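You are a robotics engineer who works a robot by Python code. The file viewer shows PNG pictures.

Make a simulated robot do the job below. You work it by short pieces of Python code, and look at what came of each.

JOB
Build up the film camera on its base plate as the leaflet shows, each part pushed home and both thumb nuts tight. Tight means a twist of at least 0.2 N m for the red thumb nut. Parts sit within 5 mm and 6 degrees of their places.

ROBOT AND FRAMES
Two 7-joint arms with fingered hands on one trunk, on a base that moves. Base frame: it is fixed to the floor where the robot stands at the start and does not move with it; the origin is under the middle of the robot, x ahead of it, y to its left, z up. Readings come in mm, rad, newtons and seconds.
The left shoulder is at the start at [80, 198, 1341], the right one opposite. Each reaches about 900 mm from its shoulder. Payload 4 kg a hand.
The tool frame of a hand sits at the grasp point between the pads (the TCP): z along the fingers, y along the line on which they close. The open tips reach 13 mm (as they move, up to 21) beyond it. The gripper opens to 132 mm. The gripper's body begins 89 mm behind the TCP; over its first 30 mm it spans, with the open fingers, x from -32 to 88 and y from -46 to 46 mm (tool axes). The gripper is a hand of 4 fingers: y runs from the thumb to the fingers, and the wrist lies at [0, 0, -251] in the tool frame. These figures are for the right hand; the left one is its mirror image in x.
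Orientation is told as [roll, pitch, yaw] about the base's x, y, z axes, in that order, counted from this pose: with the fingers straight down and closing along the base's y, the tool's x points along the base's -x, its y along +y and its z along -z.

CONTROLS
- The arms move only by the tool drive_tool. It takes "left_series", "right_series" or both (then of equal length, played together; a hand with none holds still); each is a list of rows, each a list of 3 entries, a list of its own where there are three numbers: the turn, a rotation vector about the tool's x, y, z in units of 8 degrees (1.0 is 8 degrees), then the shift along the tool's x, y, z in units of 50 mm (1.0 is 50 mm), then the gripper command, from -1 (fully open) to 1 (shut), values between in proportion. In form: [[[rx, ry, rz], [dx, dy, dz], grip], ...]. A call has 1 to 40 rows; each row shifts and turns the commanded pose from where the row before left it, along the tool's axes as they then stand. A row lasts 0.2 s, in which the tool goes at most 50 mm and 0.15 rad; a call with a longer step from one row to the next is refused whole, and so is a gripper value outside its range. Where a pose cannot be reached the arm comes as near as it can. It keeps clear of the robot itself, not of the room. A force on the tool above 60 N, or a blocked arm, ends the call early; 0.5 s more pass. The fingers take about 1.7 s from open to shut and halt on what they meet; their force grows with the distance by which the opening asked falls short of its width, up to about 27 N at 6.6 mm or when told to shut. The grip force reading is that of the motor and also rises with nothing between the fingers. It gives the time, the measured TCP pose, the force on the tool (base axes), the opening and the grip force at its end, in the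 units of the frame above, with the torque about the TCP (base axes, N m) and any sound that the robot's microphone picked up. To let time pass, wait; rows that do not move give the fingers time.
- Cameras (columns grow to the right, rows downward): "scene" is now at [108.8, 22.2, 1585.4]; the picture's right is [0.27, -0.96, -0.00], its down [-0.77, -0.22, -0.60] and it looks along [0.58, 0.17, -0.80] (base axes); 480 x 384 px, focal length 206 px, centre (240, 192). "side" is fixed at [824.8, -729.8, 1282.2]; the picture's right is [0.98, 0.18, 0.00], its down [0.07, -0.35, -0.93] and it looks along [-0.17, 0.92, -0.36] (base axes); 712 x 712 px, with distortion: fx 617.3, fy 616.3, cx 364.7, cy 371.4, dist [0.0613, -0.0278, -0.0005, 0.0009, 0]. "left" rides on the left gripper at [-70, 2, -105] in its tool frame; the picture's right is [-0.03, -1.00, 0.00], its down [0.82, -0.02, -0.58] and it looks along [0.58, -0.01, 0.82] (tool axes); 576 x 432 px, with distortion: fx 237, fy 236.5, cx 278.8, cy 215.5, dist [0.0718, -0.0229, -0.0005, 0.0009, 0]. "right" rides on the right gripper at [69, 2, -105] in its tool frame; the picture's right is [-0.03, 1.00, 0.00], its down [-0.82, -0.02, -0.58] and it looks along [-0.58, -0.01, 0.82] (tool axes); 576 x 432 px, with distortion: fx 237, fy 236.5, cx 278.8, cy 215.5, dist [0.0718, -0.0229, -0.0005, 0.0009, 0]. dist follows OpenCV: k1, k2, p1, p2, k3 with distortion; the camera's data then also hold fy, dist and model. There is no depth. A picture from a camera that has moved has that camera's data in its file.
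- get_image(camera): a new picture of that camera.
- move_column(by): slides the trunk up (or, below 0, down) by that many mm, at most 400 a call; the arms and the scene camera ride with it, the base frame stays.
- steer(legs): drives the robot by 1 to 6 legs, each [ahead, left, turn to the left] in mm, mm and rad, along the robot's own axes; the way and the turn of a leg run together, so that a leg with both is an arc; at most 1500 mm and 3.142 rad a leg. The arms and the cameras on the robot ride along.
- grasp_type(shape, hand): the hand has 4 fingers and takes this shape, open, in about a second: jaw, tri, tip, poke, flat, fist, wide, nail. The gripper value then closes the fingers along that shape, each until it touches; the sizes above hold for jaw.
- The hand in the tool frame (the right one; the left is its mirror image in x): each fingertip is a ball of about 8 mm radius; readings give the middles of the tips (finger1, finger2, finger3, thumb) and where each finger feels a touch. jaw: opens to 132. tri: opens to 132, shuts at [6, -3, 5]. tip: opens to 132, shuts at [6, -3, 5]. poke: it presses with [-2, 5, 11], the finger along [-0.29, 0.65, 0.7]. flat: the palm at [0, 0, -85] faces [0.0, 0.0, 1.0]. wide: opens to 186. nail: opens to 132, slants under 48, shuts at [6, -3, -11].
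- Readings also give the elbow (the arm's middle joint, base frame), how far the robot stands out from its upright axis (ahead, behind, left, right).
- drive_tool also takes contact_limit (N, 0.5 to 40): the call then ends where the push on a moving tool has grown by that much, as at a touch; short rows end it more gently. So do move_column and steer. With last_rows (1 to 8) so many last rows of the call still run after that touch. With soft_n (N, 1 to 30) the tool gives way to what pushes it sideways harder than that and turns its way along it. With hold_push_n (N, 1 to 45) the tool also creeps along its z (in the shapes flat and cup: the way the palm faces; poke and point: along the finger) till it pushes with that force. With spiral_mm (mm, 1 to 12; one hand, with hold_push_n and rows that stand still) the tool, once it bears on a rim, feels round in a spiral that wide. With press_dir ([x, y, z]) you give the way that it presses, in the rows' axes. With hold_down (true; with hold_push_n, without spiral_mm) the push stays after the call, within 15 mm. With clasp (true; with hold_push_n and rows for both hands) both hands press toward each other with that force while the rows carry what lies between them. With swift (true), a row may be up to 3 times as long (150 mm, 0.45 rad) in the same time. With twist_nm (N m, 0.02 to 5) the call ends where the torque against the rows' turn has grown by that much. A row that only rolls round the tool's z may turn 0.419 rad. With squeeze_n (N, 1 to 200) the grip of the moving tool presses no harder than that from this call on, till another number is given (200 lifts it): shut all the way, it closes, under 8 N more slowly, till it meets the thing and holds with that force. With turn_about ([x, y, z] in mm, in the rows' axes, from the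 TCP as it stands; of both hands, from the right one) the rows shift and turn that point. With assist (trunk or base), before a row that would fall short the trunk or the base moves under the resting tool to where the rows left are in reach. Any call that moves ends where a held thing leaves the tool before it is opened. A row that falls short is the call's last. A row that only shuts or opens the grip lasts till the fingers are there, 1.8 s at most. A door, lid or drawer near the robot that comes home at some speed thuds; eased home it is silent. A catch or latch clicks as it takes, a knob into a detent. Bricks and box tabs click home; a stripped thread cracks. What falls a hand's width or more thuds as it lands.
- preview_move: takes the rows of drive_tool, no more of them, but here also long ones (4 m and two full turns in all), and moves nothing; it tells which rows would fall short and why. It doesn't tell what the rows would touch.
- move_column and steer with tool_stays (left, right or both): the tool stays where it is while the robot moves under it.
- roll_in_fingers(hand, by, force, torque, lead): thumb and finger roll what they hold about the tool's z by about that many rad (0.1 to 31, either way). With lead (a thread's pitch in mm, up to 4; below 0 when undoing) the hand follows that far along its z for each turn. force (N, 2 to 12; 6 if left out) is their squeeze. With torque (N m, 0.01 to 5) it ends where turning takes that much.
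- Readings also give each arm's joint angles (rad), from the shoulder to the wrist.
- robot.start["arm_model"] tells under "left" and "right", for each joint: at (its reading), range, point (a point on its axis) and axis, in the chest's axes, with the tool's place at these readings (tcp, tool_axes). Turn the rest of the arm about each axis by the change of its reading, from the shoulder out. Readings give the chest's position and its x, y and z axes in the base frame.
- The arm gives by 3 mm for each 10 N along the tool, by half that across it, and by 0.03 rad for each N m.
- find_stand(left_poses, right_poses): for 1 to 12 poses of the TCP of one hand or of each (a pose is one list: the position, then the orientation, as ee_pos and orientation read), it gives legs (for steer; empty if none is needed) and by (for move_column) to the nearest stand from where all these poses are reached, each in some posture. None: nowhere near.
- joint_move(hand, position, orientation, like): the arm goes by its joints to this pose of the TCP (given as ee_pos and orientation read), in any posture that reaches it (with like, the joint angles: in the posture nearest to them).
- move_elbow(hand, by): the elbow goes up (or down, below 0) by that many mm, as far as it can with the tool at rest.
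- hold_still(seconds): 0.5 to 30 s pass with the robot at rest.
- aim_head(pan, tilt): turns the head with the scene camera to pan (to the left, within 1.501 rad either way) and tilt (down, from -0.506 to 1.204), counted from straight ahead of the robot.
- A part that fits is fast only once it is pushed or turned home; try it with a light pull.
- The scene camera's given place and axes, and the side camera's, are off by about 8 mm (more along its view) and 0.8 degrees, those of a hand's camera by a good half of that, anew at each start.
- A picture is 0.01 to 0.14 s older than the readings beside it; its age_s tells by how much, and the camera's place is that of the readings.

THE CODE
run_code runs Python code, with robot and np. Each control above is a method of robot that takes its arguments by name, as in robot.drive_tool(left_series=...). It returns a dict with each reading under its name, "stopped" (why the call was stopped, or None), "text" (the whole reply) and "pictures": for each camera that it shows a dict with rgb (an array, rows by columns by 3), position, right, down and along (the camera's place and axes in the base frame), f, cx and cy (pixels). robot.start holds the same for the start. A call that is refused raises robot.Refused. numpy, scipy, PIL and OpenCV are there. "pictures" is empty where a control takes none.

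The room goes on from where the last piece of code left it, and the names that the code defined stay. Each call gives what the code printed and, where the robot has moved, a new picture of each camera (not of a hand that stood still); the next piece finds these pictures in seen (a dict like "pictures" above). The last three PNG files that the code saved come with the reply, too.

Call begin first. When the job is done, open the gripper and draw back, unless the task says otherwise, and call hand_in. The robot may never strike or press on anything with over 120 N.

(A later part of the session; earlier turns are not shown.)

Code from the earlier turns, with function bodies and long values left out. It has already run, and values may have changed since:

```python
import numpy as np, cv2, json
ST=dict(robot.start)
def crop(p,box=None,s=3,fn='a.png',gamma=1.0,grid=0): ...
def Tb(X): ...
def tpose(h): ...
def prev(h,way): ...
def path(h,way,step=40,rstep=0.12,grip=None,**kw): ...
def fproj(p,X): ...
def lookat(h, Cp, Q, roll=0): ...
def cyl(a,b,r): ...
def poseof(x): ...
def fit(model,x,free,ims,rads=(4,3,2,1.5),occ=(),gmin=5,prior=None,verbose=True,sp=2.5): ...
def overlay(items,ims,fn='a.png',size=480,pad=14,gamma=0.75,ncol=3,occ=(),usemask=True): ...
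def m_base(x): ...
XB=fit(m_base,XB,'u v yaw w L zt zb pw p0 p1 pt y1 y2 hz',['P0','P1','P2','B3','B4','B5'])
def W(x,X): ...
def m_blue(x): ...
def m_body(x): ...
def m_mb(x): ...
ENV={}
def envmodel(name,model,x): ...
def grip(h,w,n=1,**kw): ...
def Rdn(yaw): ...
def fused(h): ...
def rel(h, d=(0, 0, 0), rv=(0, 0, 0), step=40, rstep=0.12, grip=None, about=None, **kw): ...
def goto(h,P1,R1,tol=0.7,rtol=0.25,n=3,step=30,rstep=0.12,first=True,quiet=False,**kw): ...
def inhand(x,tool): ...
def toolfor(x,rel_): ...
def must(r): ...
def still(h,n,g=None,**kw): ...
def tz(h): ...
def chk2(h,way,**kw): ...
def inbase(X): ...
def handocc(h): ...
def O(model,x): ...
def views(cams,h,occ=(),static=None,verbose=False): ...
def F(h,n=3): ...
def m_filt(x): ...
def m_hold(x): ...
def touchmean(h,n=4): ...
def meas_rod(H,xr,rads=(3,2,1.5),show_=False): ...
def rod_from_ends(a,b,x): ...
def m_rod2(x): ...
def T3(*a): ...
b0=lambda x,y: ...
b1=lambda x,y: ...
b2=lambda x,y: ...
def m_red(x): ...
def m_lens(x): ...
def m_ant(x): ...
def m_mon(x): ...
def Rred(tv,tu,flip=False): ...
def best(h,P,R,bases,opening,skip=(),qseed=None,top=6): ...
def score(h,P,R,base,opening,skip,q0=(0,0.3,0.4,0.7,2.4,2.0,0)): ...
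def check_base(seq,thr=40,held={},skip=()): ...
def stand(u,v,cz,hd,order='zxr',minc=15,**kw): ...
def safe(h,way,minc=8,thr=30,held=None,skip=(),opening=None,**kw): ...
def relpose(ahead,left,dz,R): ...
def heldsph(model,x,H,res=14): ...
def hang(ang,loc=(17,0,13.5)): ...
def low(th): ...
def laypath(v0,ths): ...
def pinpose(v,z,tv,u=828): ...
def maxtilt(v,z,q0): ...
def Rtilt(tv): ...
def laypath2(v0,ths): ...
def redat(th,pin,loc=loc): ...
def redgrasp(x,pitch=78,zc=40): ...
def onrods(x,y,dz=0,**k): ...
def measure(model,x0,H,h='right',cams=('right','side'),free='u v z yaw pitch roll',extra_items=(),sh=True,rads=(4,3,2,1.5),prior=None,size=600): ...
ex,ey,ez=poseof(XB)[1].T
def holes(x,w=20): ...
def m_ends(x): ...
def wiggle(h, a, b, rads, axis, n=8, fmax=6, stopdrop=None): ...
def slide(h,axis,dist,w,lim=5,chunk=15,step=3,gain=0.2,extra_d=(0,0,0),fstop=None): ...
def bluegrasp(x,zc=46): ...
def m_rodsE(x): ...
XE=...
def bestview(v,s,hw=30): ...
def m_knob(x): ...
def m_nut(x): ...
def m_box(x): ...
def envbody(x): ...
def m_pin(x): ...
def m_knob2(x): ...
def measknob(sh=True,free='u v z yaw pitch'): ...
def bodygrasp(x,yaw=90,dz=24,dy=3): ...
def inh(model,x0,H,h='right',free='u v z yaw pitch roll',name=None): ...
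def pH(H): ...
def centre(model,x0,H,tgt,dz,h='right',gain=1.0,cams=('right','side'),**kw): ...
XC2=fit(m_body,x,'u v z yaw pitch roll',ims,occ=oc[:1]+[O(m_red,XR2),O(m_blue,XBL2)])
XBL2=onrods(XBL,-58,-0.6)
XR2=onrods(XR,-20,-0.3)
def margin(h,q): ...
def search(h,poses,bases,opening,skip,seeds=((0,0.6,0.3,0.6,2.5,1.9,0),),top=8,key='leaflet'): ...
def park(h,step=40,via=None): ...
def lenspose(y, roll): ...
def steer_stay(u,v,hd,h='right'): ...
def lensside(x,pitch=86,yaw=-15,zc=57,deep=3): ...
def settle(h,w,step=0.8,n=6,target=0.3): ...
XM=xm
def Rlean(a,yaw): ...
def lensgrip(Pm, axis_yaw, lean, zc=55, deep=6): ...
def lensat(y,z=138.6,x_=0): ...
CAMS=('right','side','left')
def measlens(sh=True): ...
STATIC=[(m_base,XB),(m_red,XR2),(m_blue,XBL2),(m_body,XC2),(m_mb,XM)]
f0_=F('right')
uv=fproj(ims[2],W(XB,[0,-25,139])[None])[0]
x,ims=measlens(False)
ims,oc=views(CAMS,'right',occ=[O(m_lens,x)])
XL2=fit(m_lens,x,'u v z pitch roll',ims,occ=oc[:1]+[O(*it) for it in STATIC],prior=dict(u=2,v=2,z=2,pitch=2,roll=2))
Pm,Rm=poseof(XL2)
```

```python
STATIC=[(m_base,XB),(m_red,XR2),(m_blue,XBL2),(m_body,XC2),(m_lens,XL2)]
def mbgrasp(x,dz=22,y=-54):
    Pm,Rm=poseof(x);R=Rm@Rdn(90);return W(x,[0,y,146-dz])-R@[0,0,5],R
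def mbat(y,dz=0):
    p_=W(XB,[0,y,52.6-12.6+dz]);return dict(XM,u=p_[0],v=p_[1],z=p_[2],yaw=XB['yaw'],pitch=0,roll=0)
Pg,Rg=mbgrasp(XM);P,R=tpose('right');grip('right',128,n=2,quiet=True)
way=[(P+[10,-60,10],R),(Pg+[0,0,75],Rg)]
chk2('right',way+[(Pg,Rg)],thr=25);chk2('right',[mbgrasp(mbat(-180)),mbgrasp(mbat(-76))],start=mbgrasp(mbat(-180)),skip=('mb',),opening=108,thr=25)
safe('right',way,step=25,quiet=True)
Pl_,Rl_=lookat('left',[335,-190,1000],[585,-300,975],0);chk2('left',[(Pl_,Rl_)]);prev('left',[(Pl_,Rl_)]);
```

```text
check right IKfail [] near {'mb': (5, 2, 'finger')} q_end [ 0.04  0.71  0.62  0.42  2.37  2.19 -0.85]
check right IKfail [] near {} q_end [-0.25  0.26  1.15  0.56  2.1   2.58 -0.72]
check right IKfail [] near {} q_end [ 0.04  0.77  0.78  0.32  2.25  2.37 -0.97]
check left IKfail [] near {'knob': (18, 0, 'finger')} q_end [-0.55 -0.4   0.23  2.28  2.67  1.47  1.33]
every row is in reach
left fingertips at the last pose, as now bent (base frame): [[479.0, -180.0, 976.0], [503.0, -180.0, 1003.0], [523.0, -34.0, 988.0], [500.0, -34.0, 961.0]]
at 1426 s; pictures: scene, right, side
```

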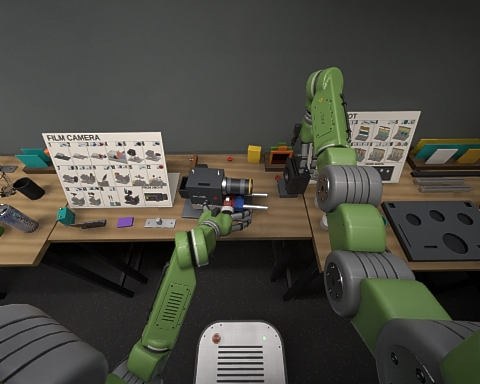

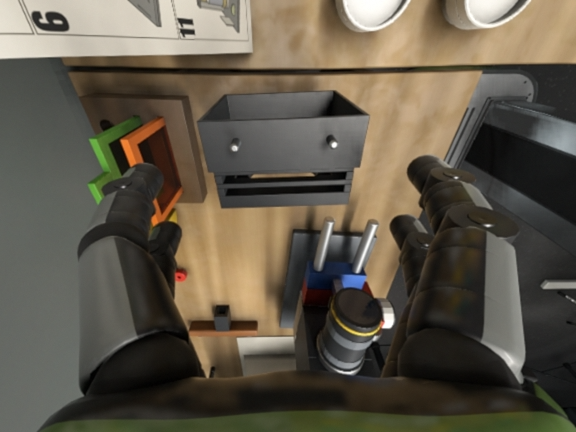

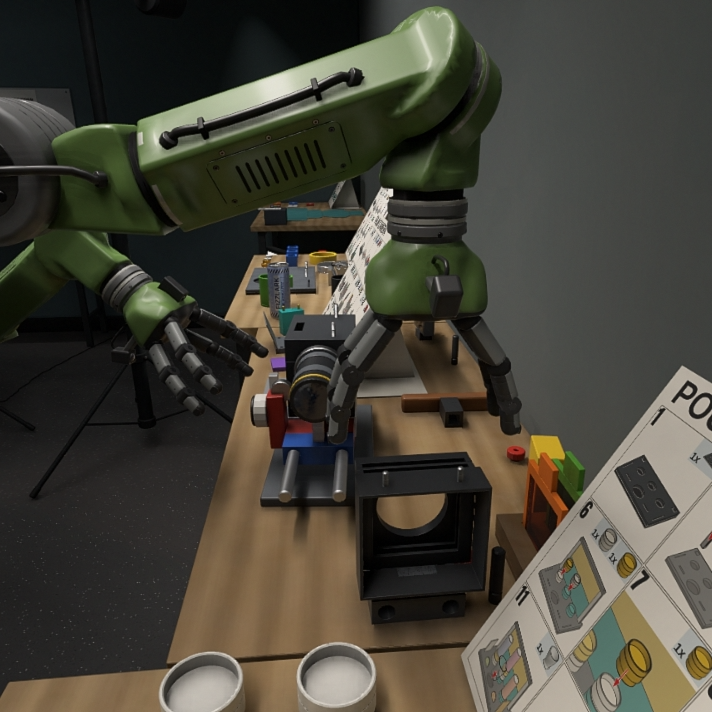

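```python
safe('left',[(Pl_,Rl_)],step=20,quiet=True)
goto('right',Pg+[0,0,35],Rg,step=12,n=1);goto('right',Pg,Rg,step=6,contact_limit=3,n=1)
grip('right',116,n=1,quiet=True);grip('right',None,n=1,squeeze_n=20);still('right',3,quiet=True);print(touchmean('right'));print(F('right'))
HM=inhand(XM,fused('right'))
must(rel('right',[0,0,12],step=3,quiet=True));print(F('right'),tz('right'))
x,ims=measure(m_mb,XM,HM,cams=CAMS,size=520);HM=inhand(x,fused('right'));pH(HM)
```

```text
check left IKfail [] near {'knob': (18, 0, 'finger'), 'red': (29, 0, 'finger')} q_end [-0.55 -0.4   0.23  2.28  2.67  1.47  1.33]
right at [ 677.84 -455.46 1021.36] err [ 0.3  -0.64  2.14] [0.   0.3  0.04] F [ 0.27 -0.49 -0.1 ] q [ 0.04  0.72  0.7   0.41  2.31  2.29 -0.92] chestz 1350.1
right at [ 678.29 -456.14  987.93] err [-0.16  0.03  0.57] [ 0.01  0.04 -0.24] F [0.03 0.1  0.7 ] q [ 0.04  0.71  0.62  0.44  2.37  2.2  -0.86] chestz 1350.1
right T-pos [ 677.75 -456.11  989.  ] ori [ 0.   -0.06 91.85] F [ 0.21 -0.37  0.3 ] M [ 0.04  0.05 -0.01] open 103.8 gf 20.5 q [ 0.04  0.71  0.62  0.44  2.37  2.2  -0.86] 
[[ 18.25  56.1    5.05]
 [-18.33  52.85   6.05]
 [-17.9  -53.03   5.9 ]
 [ 17.9  -56.08   5.47]]
[ 0.39 -0.42 -0.04]
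[ 0.15  0.11 -2.43] n=4 open 103.8 gf 19.9 touch z [5.0, 5.9, 6.0, 4.9]
u=677.4(0.2) v=-403.9(0.1) z=870.5(0.1) yaw=1.6(0.1) pitch=-0.3(0.1) roll=-0.6(0.1) | n,med: [(357, 0.25), (592, 0.24), (547, 0.36)]
in hand [-52.9   -0.91 128.44] [ 127.45 -126.87   -0.9 ]
at 1441 s; pictures: scene, right, left, side, a.png
```

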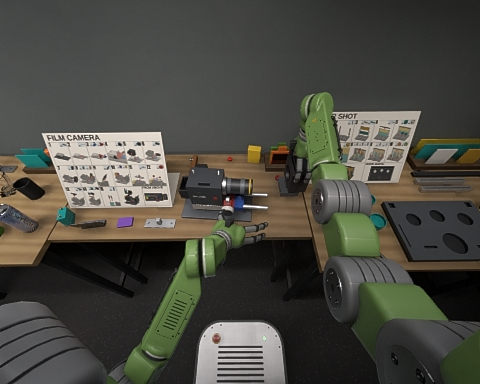

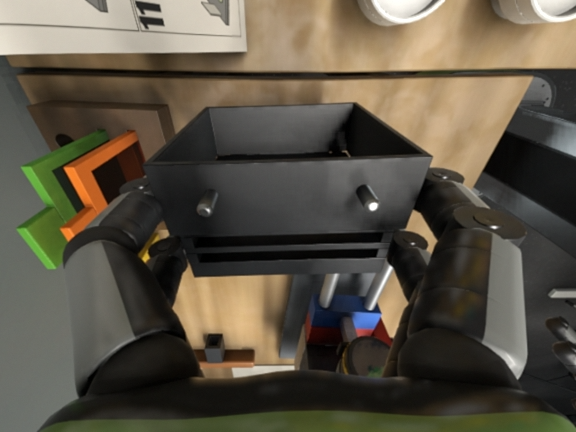

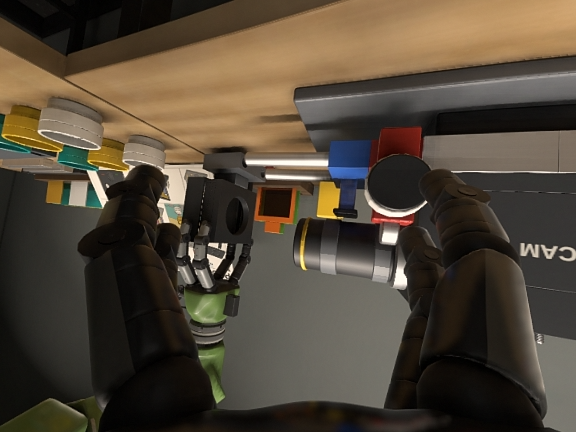

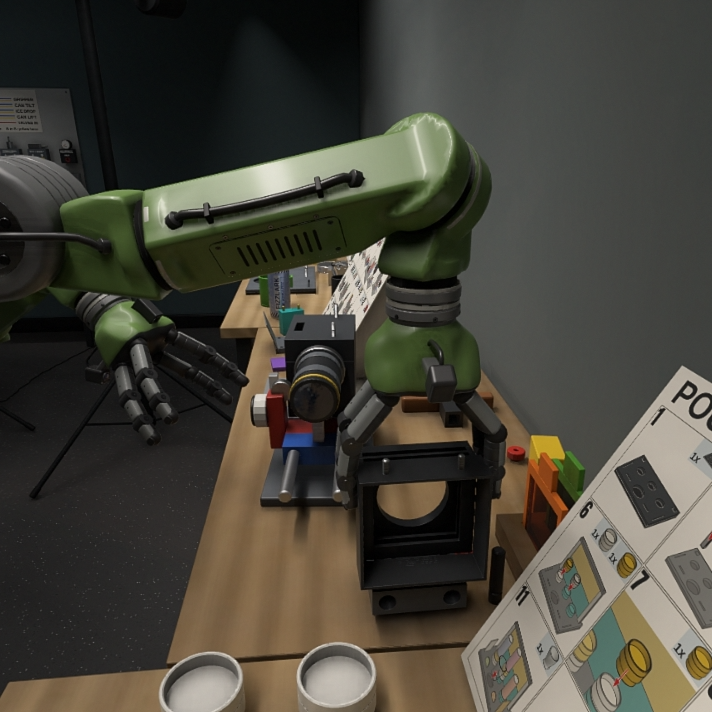

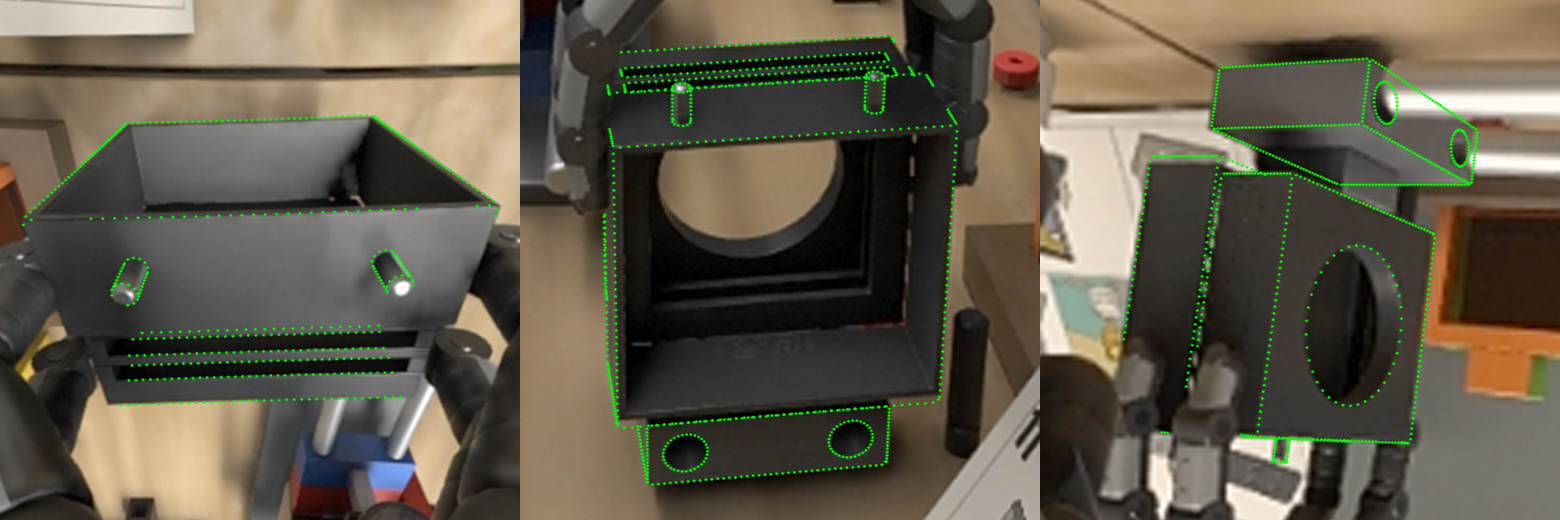

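```python
ENV.pop('mb',None);hs=heldsph(m_mb,XM,HM);P,R=tpose('right')
w1=toolfor(mbat(-205,0),HM);w2=toolfor(mbat(-177,0),HM)
way=[(P+[-15,0,25],R),w1,w2];chk2('right',way,held=hs,thr=25)
for w_ in way: must(path('right',[w_],step=9,quiet=True))
still('right',2,quiet=True)
def holesM(x): return inbase(W(x,[[30,0,12.6],[-30,0,12.6]]))
def measmb(sh=False):
    x,ims=measure(m_mb,XM,HM,cams=CAMS,sh=False);print('holes',holesM(x).ravel());return x,ims
x,ims=measmb()
def m_rodsE(x): return [cyl([30,-76,53.3],[x['xa'],x['ye'],x['za']],7.5),cyl([-30,-76,53.3],[x['xb'],x['ye'],x['zb_']],7.5)]
XE=fit(m_rodsE,dict(XE,ye=-169,xa=30,xb=-30,za=52.4,zb_=52.4),'xa xb za zb_ ye',ims,occ=[handocc('right'),O(m_mb,x),O(m_base,XB),O(m_blue,XBL2),O(m_lens,XL2)],rads=(2.5,1.5),prior=dict(xa=1,xb=1,za=1,zb_=1))
def m_clamp(x): return m_mb(x)[:1]+[q for q in m_mb(x) if q[0]=='circ' and q[3]<10]
overlay([(m_clamp,x),(m_rodsE,XE)],ims[1:],size=750,occ=[handocc('right')])
```

```text
check right IKfail [] near {'table': (24, 0, 'held'), 'ant1': (25, 0, 'held'), 'nut1': (20, 0, 'held'), 'rods': (9, 2, 'held')} q_end [-0.05  0.13  1.28  0.57  2.08  2.61 -0.95]
u=580.0(0.2) v=-347.9(0.1) z=898.3(0.1) yaw=-4.6(0.1) pitch=0.2(0.1) roll=0.1(0.1) | n,med: [(352, 0.23), (544, 0.26), (415, 0.35)]
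holes [  28.61 -176.67   51.32  -31.39 -176.63   51.57]
xa=30.0(1.7) xb=-29.1(1.5) za=52.2(0.6) zb_=51.8(0.6) ye=-169.1(0.8) | n,med: [(158, 0.41)]
at 1446 s; pictures: scene, right, side, a.png
```

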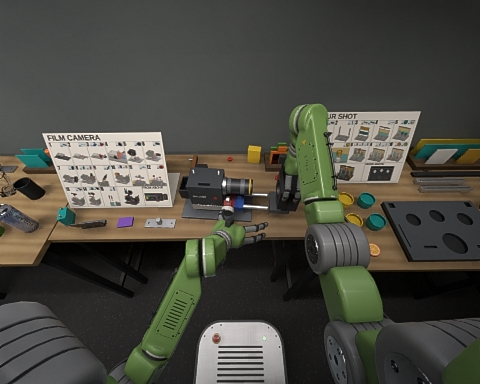

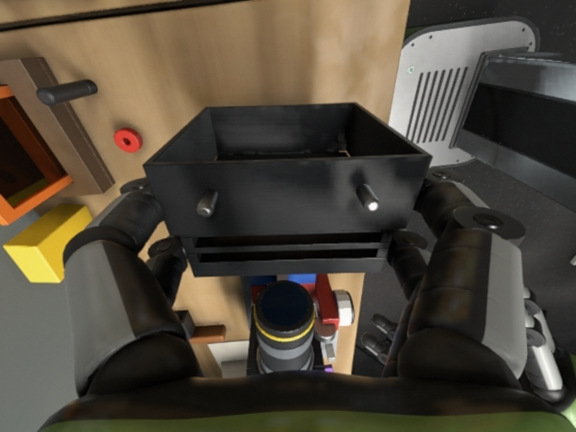

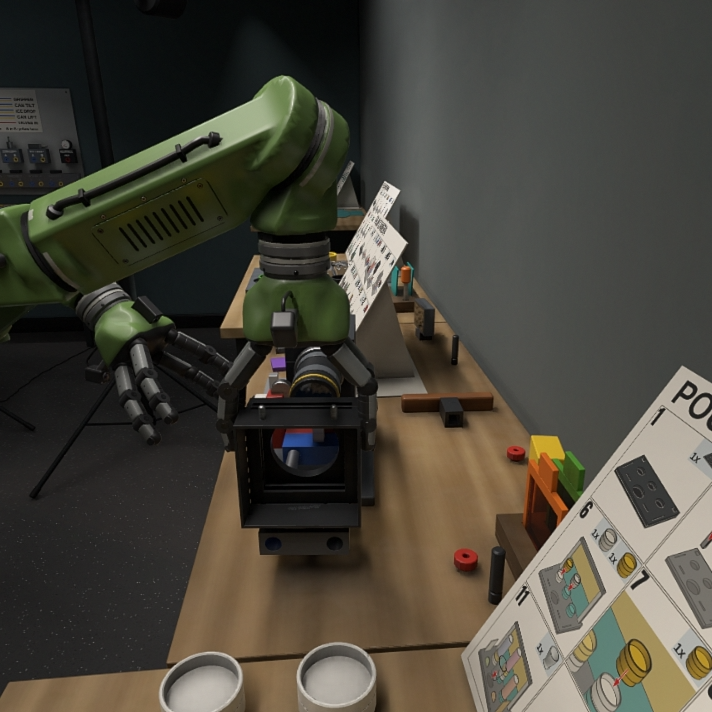

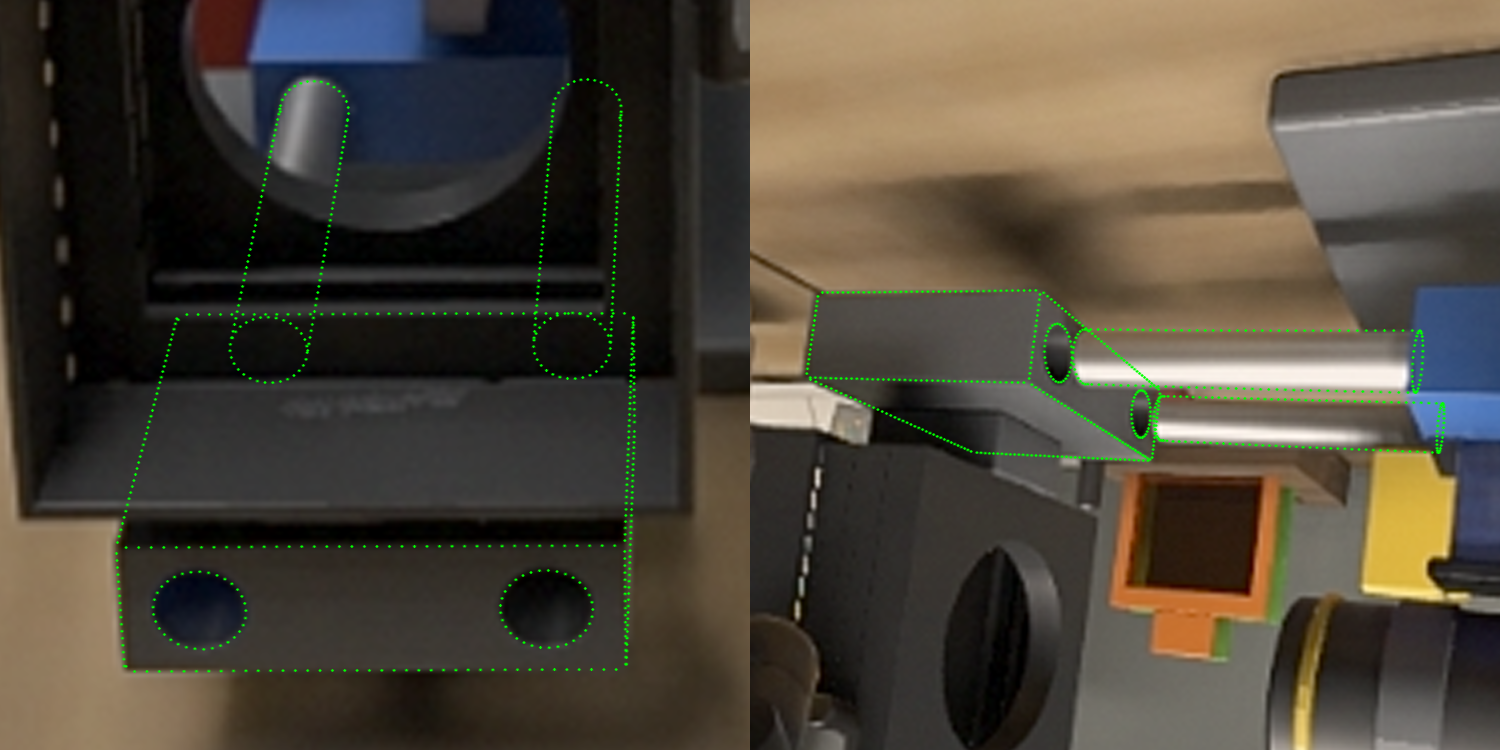

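```python
def servo(meas,target,adv,axis,n,f0,flim=1.5,gain=0.7,dead=0.35,ncorr=2,h='right'):
    # meas() -> point in base frame; steps along axis (table frame) with lateral corrections
    Rb=poseof(XB)[1]
    for i in range(n):
        p=meas();e=Rb@(np.array(target)-p);e-=axis*(e@axis);eb=Rb.T@e;eb=eb*(np.abs(eb)>dead);e=Rb@eb*gain*(i<ncorr)
        r=rel(h,axis*adv+e,step=1.2,quiet=True);f=F(h)-f0;print('  at',p,'then F',f@Rb)
        if -f@axis>flim: return False
    return True
rel('right',ex*1.5+ez*0.7+ey*3,step=2,quiet=True);f0_=F('right')
servo(lambda:holesM(measmb()[0]).mean(0),[0.1,0,52.2],1.5,ey,7,f0_,ncorr=3)
x,ims=measmb()
```

```text
u=581.8(0.2) v=-345.2(0.1) z=898.6(0.1) yaw=-4.6(0.1) pitch=0.2(0.1) roll=0.0(0.1) | n,med: [(358, 0.2), (517, 0.34), (423, 0.32)]
holes [  30.2  -173.75   51.56  -29.8  -173.7    51.79]
  at [   0.2  -173.73   51.67] then F [-0.01  0.16  0.05]
u=582.4(0.2) v=-343.6(0.1) z=899.2(0.1) yaw=-4.6(0.1) pitch=0.2(0.1) roll=0.0(0.1) | n,med: [(357, 0.19), (497, 0.23), (411, 0.33)]
holes [  30.68 -172.16   52.17  -29.32 -172.18   52.35]
  at [   0.68 -172.17   52.26] then F [ 0.14 -0.09 -0.05]
u=582.0(0.2) v=-341.9(0.1) z=899.6(0.1) yaw=-4.6(0.1) pitch=0.2(0.1) roll=0.1(0.1) | n,med: [(357, 0.21), (505, 0.35), (407, 0.33)]
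holes [  30.11 -170.49   52.61  -29.89 -170.49   52.78]
  at [   0.11 -170.49   52.69] then F [-0.04 -0.11  0.19]
u=582.5(0.2) v=-340.4(0.2) z=898.8(0.1) yaw=-4.6(0.1) pitch=0.2(0.1) roll=0.1(0.1) | n,med: [(350, 0.25), (488, 0.23), (414, 0.37)]
holes [  30.54 -168.94   51.86  -29.46 -168.94   52.03]
  at [   0.54 -168.94   51.94] then F [-0.62 -1.58  1.99]
u=582.7(0.2) v=-340.2(0.1) z=898.4(0.1) yaw=-4.7(0.1) pitch=0.1(0.1) roll=-0.2(0.1) | n,med: [(346, 0.24), (488, 0.19), (426, 0.37)]
holes [  30.71 -168.7    51.42  -29.29 -168.62   51.54]
at 1453 s; pictures: scene, right, side
```

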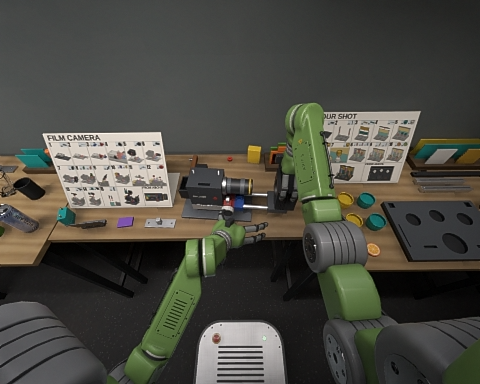

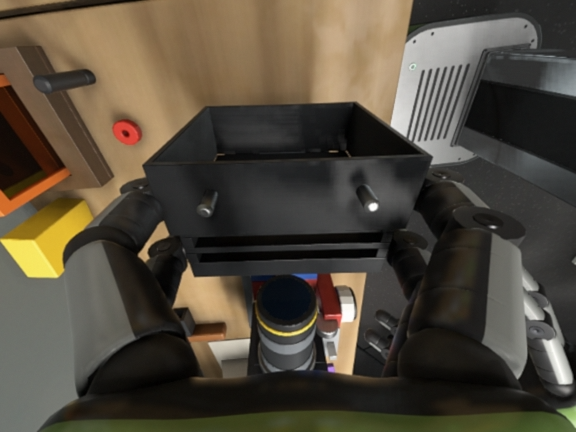

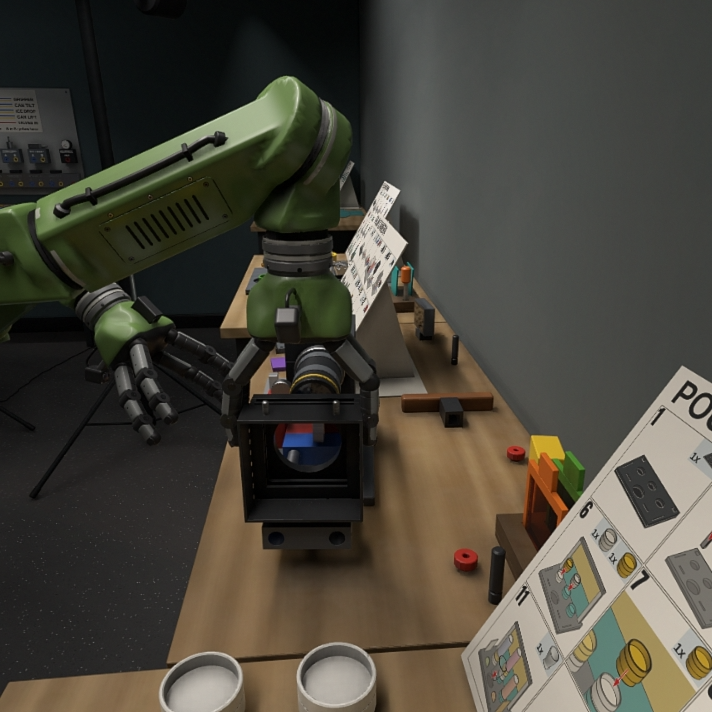

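```python
rel('right',ez*1.2-ex*0.5,quiet=True);print(F('right')-f0_)
servo(lambda:holesM(measmb()[0]).mean(0),[0.1,0,52.5],1.5,ey,5,f0_,ncorr=0,flim=2)
```

```text
[ 0.13 -0.4  -0.17]
u=582.3(0.2) v=-339.0(0.1) z=899.6(0.1) yaw=-4.6(0.1) pitch=0.1(0.1) roll=-0.0(0.1) | n,med: [(360, 0.2), (492, 0.21), (414, 0.35)]
holes [  30.16 -167.55   52.57  -29.84 -167.52   52.73]
  at [   0.16 -167.54   52.65] then F [ 0.05 -0.15  0.28]
u=582.7(0.2) v=-338.0(0.2) z=899.9(0.1) yaw=-4.6(0.1) pitch=0.1(0.1) roll=0.1(0.1) | n,med: [(348, 0.23), (535, 0.23), (425, 0.47)]
holes [  30.53 -166.53   52.89  -29.47 -166.51   53.04]
  at [   0.53 -166.52   52.97] then F [-0.33  0.   -0.03]
u=583.1(0.2) v=-337.1(0.1) z=899.8(0.1) yaw=-4.6(0.1) pitch=0.2(0.1) roll=-0.2(0.1) | n,med: [(360, 0.22), (477, 0.23), (430, 0.39)]
holes [  30.86 -165.57   52.82  -29.14 -165.58   53.  ]
  at [   0.86 -165.57   52.91] then F [-0.04 -0.19 -0.09]
u=582.8(0.2) v=-335.6(0.1) z=899.7(0.1) yaw=-4.5(0.1) pitch=0.1(0.1) roll=-0.3(0.1) | n,med: [(358, 0.22), (510, 0.29), (436, 0.42)]
holes [  30.46 -163.96   52.75  -29.54 -164.02   52.85]
  at [   0.46 -163.99   52.8 ] then F [0.02 0.2  0.32]
u=582.4(0.2) v=-331.9(0.1) z=899.3(0.1) yaw=-4.6(0.1) pitch=0.2(0.1) roll=0.1(0.1) | n,med: [(360, 0.23), (481, 0.18), (429, 0.61)]
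holes [  29.79 -160.44   52.34  -30.21 -160.4    52.55]
  at [  -0.21 -160.42   52.45] then F [ 0.06 -0.   -0.09]
at 1462 s; pictures: scene, right, side
```

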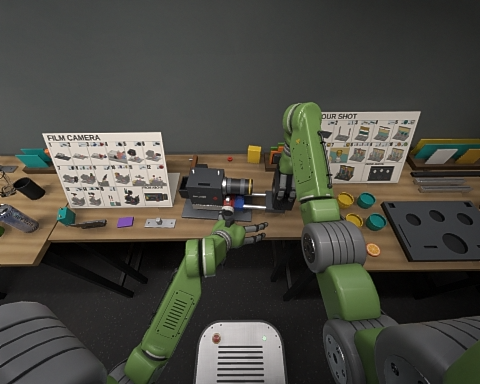

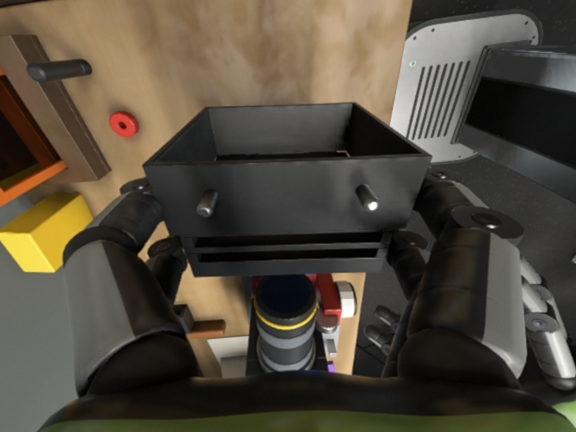

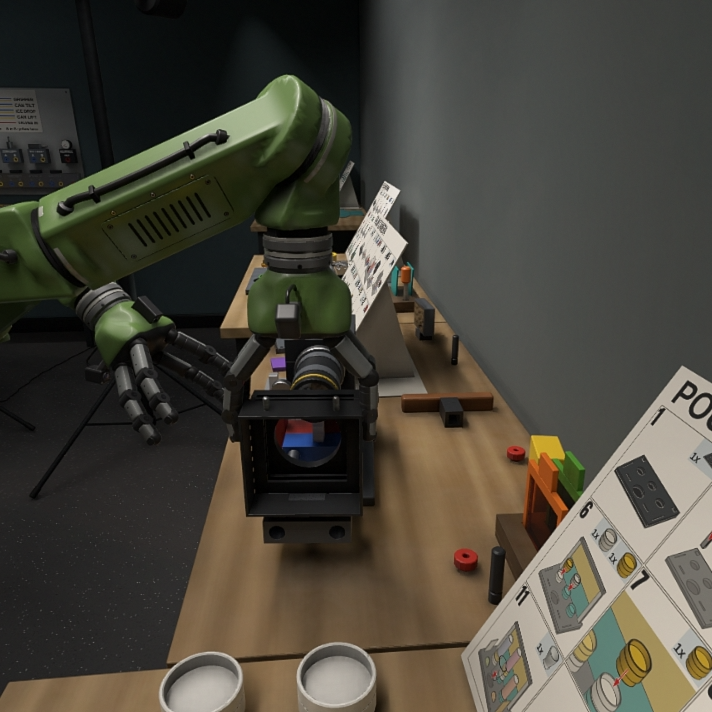

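```python
slide('right',ey,72,2.7,lim=3.5,chunk=12,extra_d=ez*0.4)
x,ims=measmb();overlay([(m_mb,x),(m_lens,XL2)],ims[2:],size=800,occ=[handocc('right')])
```

```text
adv 12.9 ax 0.3 lat [-0.2   0.02 -0.87] M [-0.08 -0.01 -0.03] op 103.7 
  adv 24.3 ax 0.3 lat [-0.12  0.01 -0.93] M [-0.06  0.04 -0.03] op 103.7 
  adv 35.8 ax 0.3 lat [ 0.   -0.   -1.26] M [-0.1 -0.   0. ] op 103.7 
  adv 49.1 ax -0.1 lat [ 0.04 -0.   -0.24] M [-0.04 -0.01  0.01] op 103.7 
  adv 60.3 ax 0.4 lat [ 0.06 -0.   -0.87] M [-0.01  0.01 -0.02] op 103.7 
  adv 73.1 ax -0.1 lat [-0.06  0.   -1.07] M [-0.04 -0.01 -0.02] op 103.7 
u=588.7(0.2) v=-259.4(0.1) z=899.6(0.1) yaw=-4.6(0.1) pitch=0.1(0.1) roll=0.2(0.1) | n,med: [(346, 0.24), (505, 0.28), (462, 0.56)]
holes [ 30.22 -87.71  52.64 -29.78 -87.66  52.75]
at 1474 s; pictures: scene, right, side, a.png
```

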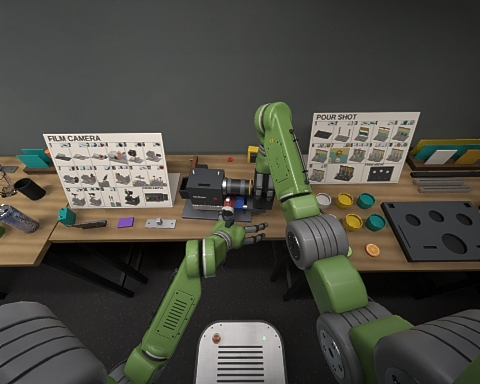

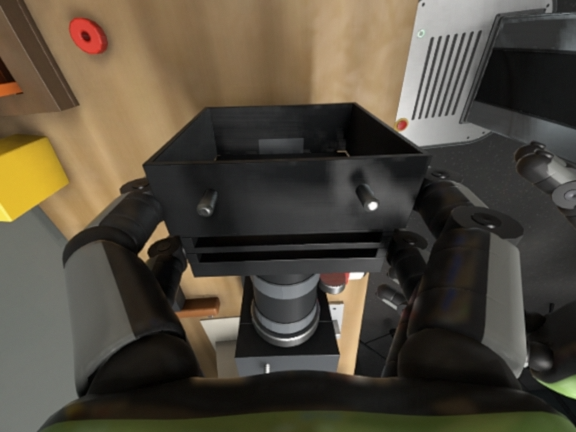

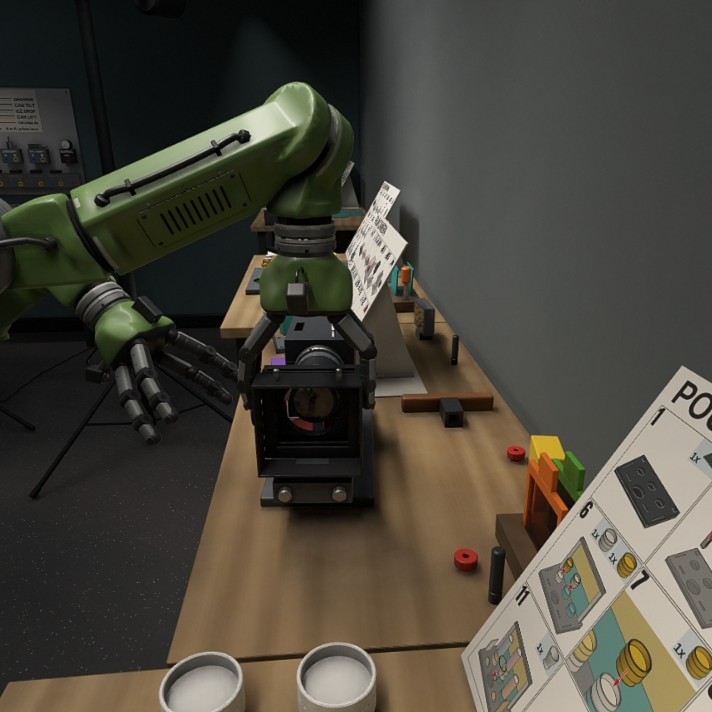

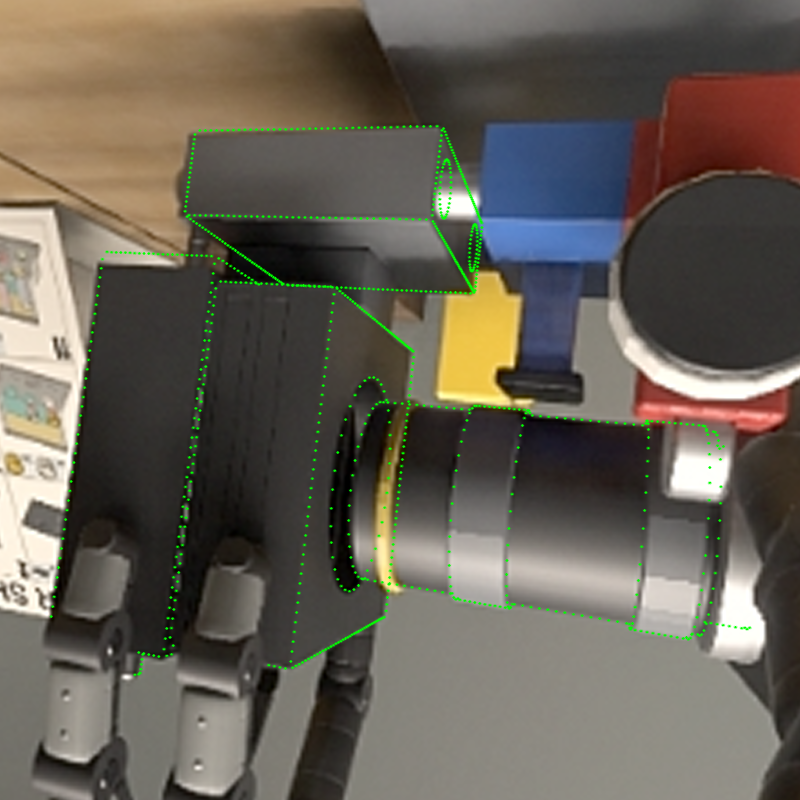

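```python
ST.pop('heard',None)
slide('right',ey,9,2.7,lim=3.5,chunk=9,step=1.5,extra_d=-ez*0.3)
for i in range(10):
    r=rel('right',ey*1.3,step=1,quiet=True);f=(F('right')-f0_)@poseof(XB)[1];print(inbase(tpose('right')[0]),f,Tb(ST['right_wrist_torque']))
    if ST.get('heard') or -f[1]>8: break
x,ims=measmb();overlay([(m_mb,x),(m_blue,XBL2)],ims[2:],size=800,occ=[handocc('right')])
```

```text
adv 9.1 ax 0.1 lat [ 0.15 -0.01 -0.05] M [-0.03  0.01  0.01] op 103.7 
[  -0.14 -132.1   169.4 ] [-0.19 -0.17  0.12] [-0.02  0.05  0.  ]
[  -0.8  -130.33  170.4 ] [ 0.37 -0.17  0.05] [-0.06  0.02 -0.03]
[  -1.23 -129.94  168.  ] [ 0.54 -1.01 -0.07] [-0.12 -0.04  0.01]
[   0.08 -130.    169.3 ] [-1.26 -2.32  1.81] [-0.14  0.02 -0.01]
[   0.08 -129.49  169.8 ] [-1.04 -3.94  1.44] [-0.18  0.05  0.06]
[   0.12 -128.27  169.7 ] [-1.65 -6.17  3.27] [-0.19  0.05  0.05]
[   0.26 -128.1   170.  ] [-1.62 -6.72  2.58] [-0.19  0.05 -0.03]
[   0.28 -128.    170.  ] [-1.73 -6.89  2.68] [-0.14  0.04 -0.05]
[   0.51 -126.82  170.3 ] [-2.31 -9.5   2.86] [-0.    0.09 -0.02]
u=590.5(0.2) v=-248.5(0.1) z=900.1(0.1) yaw=-4.7(0.1) pitch=0.1(0.1) roll=-1.0(0.1) | n,med: [(340, 0.27), (467, 0.24), (414, 0.44)]
holes [ 31.11 -76.54  53.2  -28.89 -76.43  53.27]
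at 1488 s; pictures: scene, right, side, a.png
```

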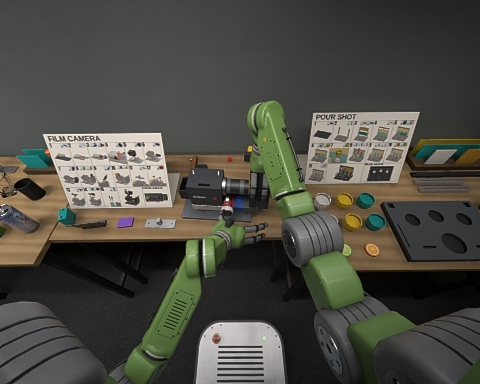

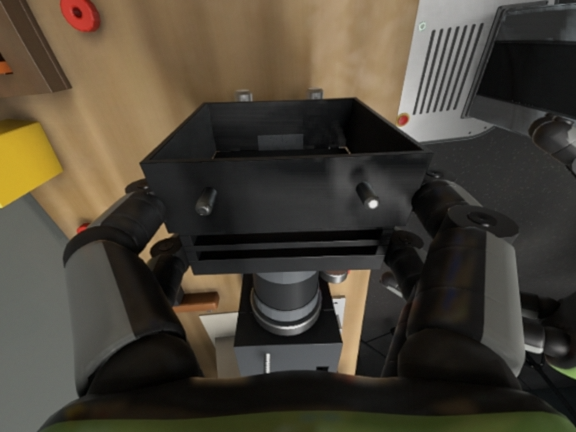

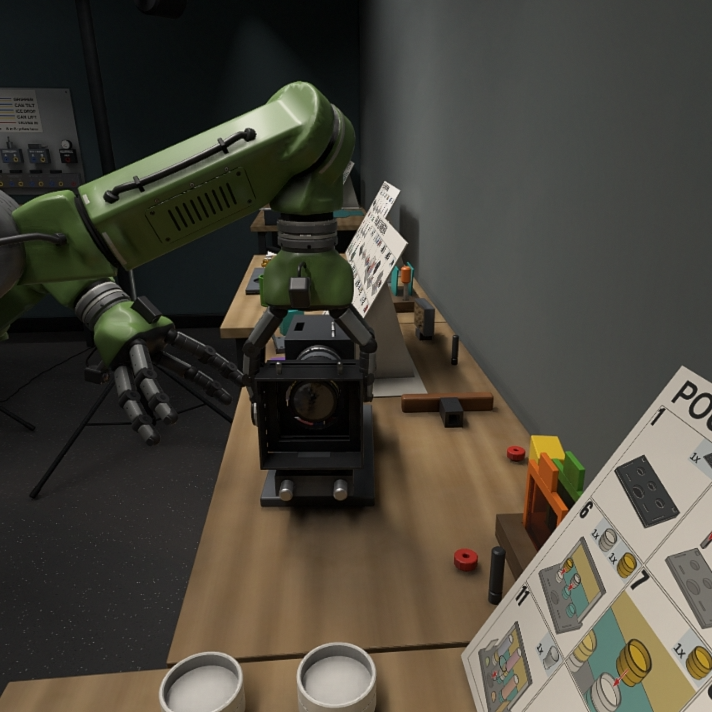

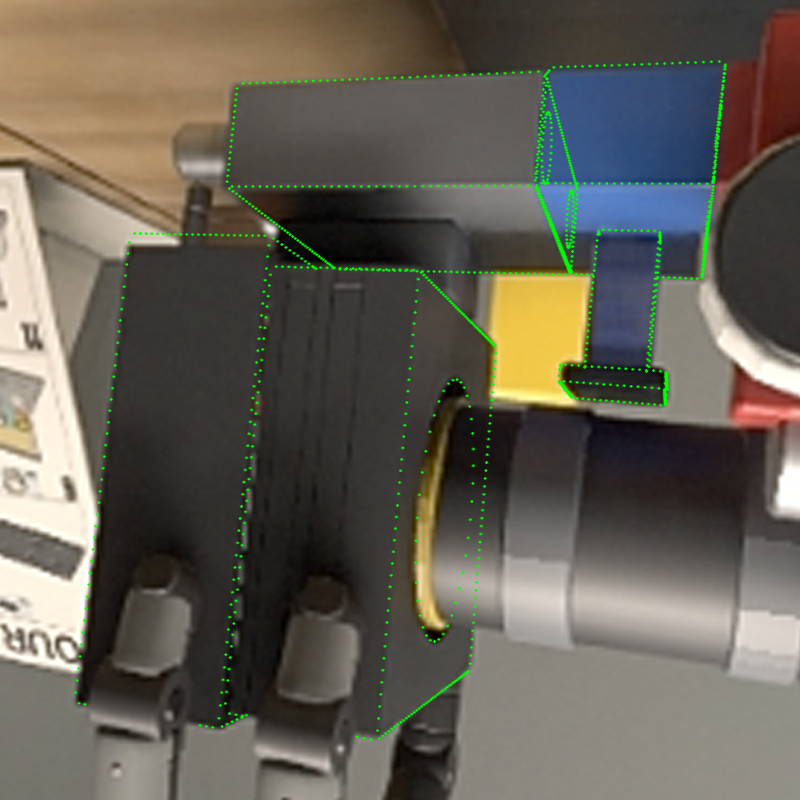

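```python
still('right',3,quiet=True,squeeze_n=200)
for i in range(5):
    r=rel('right',ey*1.3,step=1,quiet=True);f=(F('right')-f0_)@poseof(XB)[1];print(f)
    if ST.get('heard') or -f[1]>14.5: break
for i in range(10):
    r=rel('right',-ey*1.5,step=1,quiet=True);f=(F('right')-f0_)@poseof(XB)[1];print(f)
    if -f[1]<2.5: break
grip('right',110,n=2,quiet=True);grip('right',128,n=2,quiet=True);must(rel('right',ez*60,step=10,quiet=True,contact_limit=4))
ims,oc=views(CAMS,'right',occ=[O(m_mb,mbat(-76))]);XM2=fit(m_mb,mbat(-76),'u v z yaw pitch roll',ims,occ=oc[:1]+[O(*it) for it in STATIC],prior=dict(u=2,v=2,z=2,pitch=2,roll=2));print(holesM(XM2));envmodel('mb',m_mb,XM2)
XM2=fit(m_mb,XM2,'f1 f2 fw ft px py ph z1 z3',ims,occ=oc[:1]+[O(*it) for it in STATIC],rads=(1.5,1))
overlay([(m_mb,XM2)],ims[:1],size=900,occ=oc[:1])
```

```text
[-1.05 -7.09  3.09]
[-0.5  -8.11  3.42]
[-0.26 -6.52  3.17]
[-1.11 -8.65  4.62]
[ -2.03 -11.03   5.25]
[-0.66 -7.91  2.93]
[ 0.29 -4.22  2.97]
[ 0.72 -2.71  1.47]
[ 0.59 -1.36  1.99]
u=589.2(0.2) v=-247.5(0.2) z=899.1(0.1) yaw=-4.6(0.1) pitch=0.2(0.1) roll=0.6(0.1) | n,med: [(450, 0.25), (552, 0.29), (451, 0.4)]
[[ 29.81 -75.89  52.16]
 [-30.19 -75.87  52.33]]
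f1=-37.0(0.1) f2=-47.9(0.1) fw=47.4(0.3) ft=3.4(0.1) px=32.2(0.2) py=-77.6(0.3) ph=11.9(0.4) z1=145.9(0.1) z3=149.1(0.2) | n,med: [(442, 0.2), (538, 0.26), (425, 0.37)]
at 1508 s; pictures: scene, right, side, a.png
```

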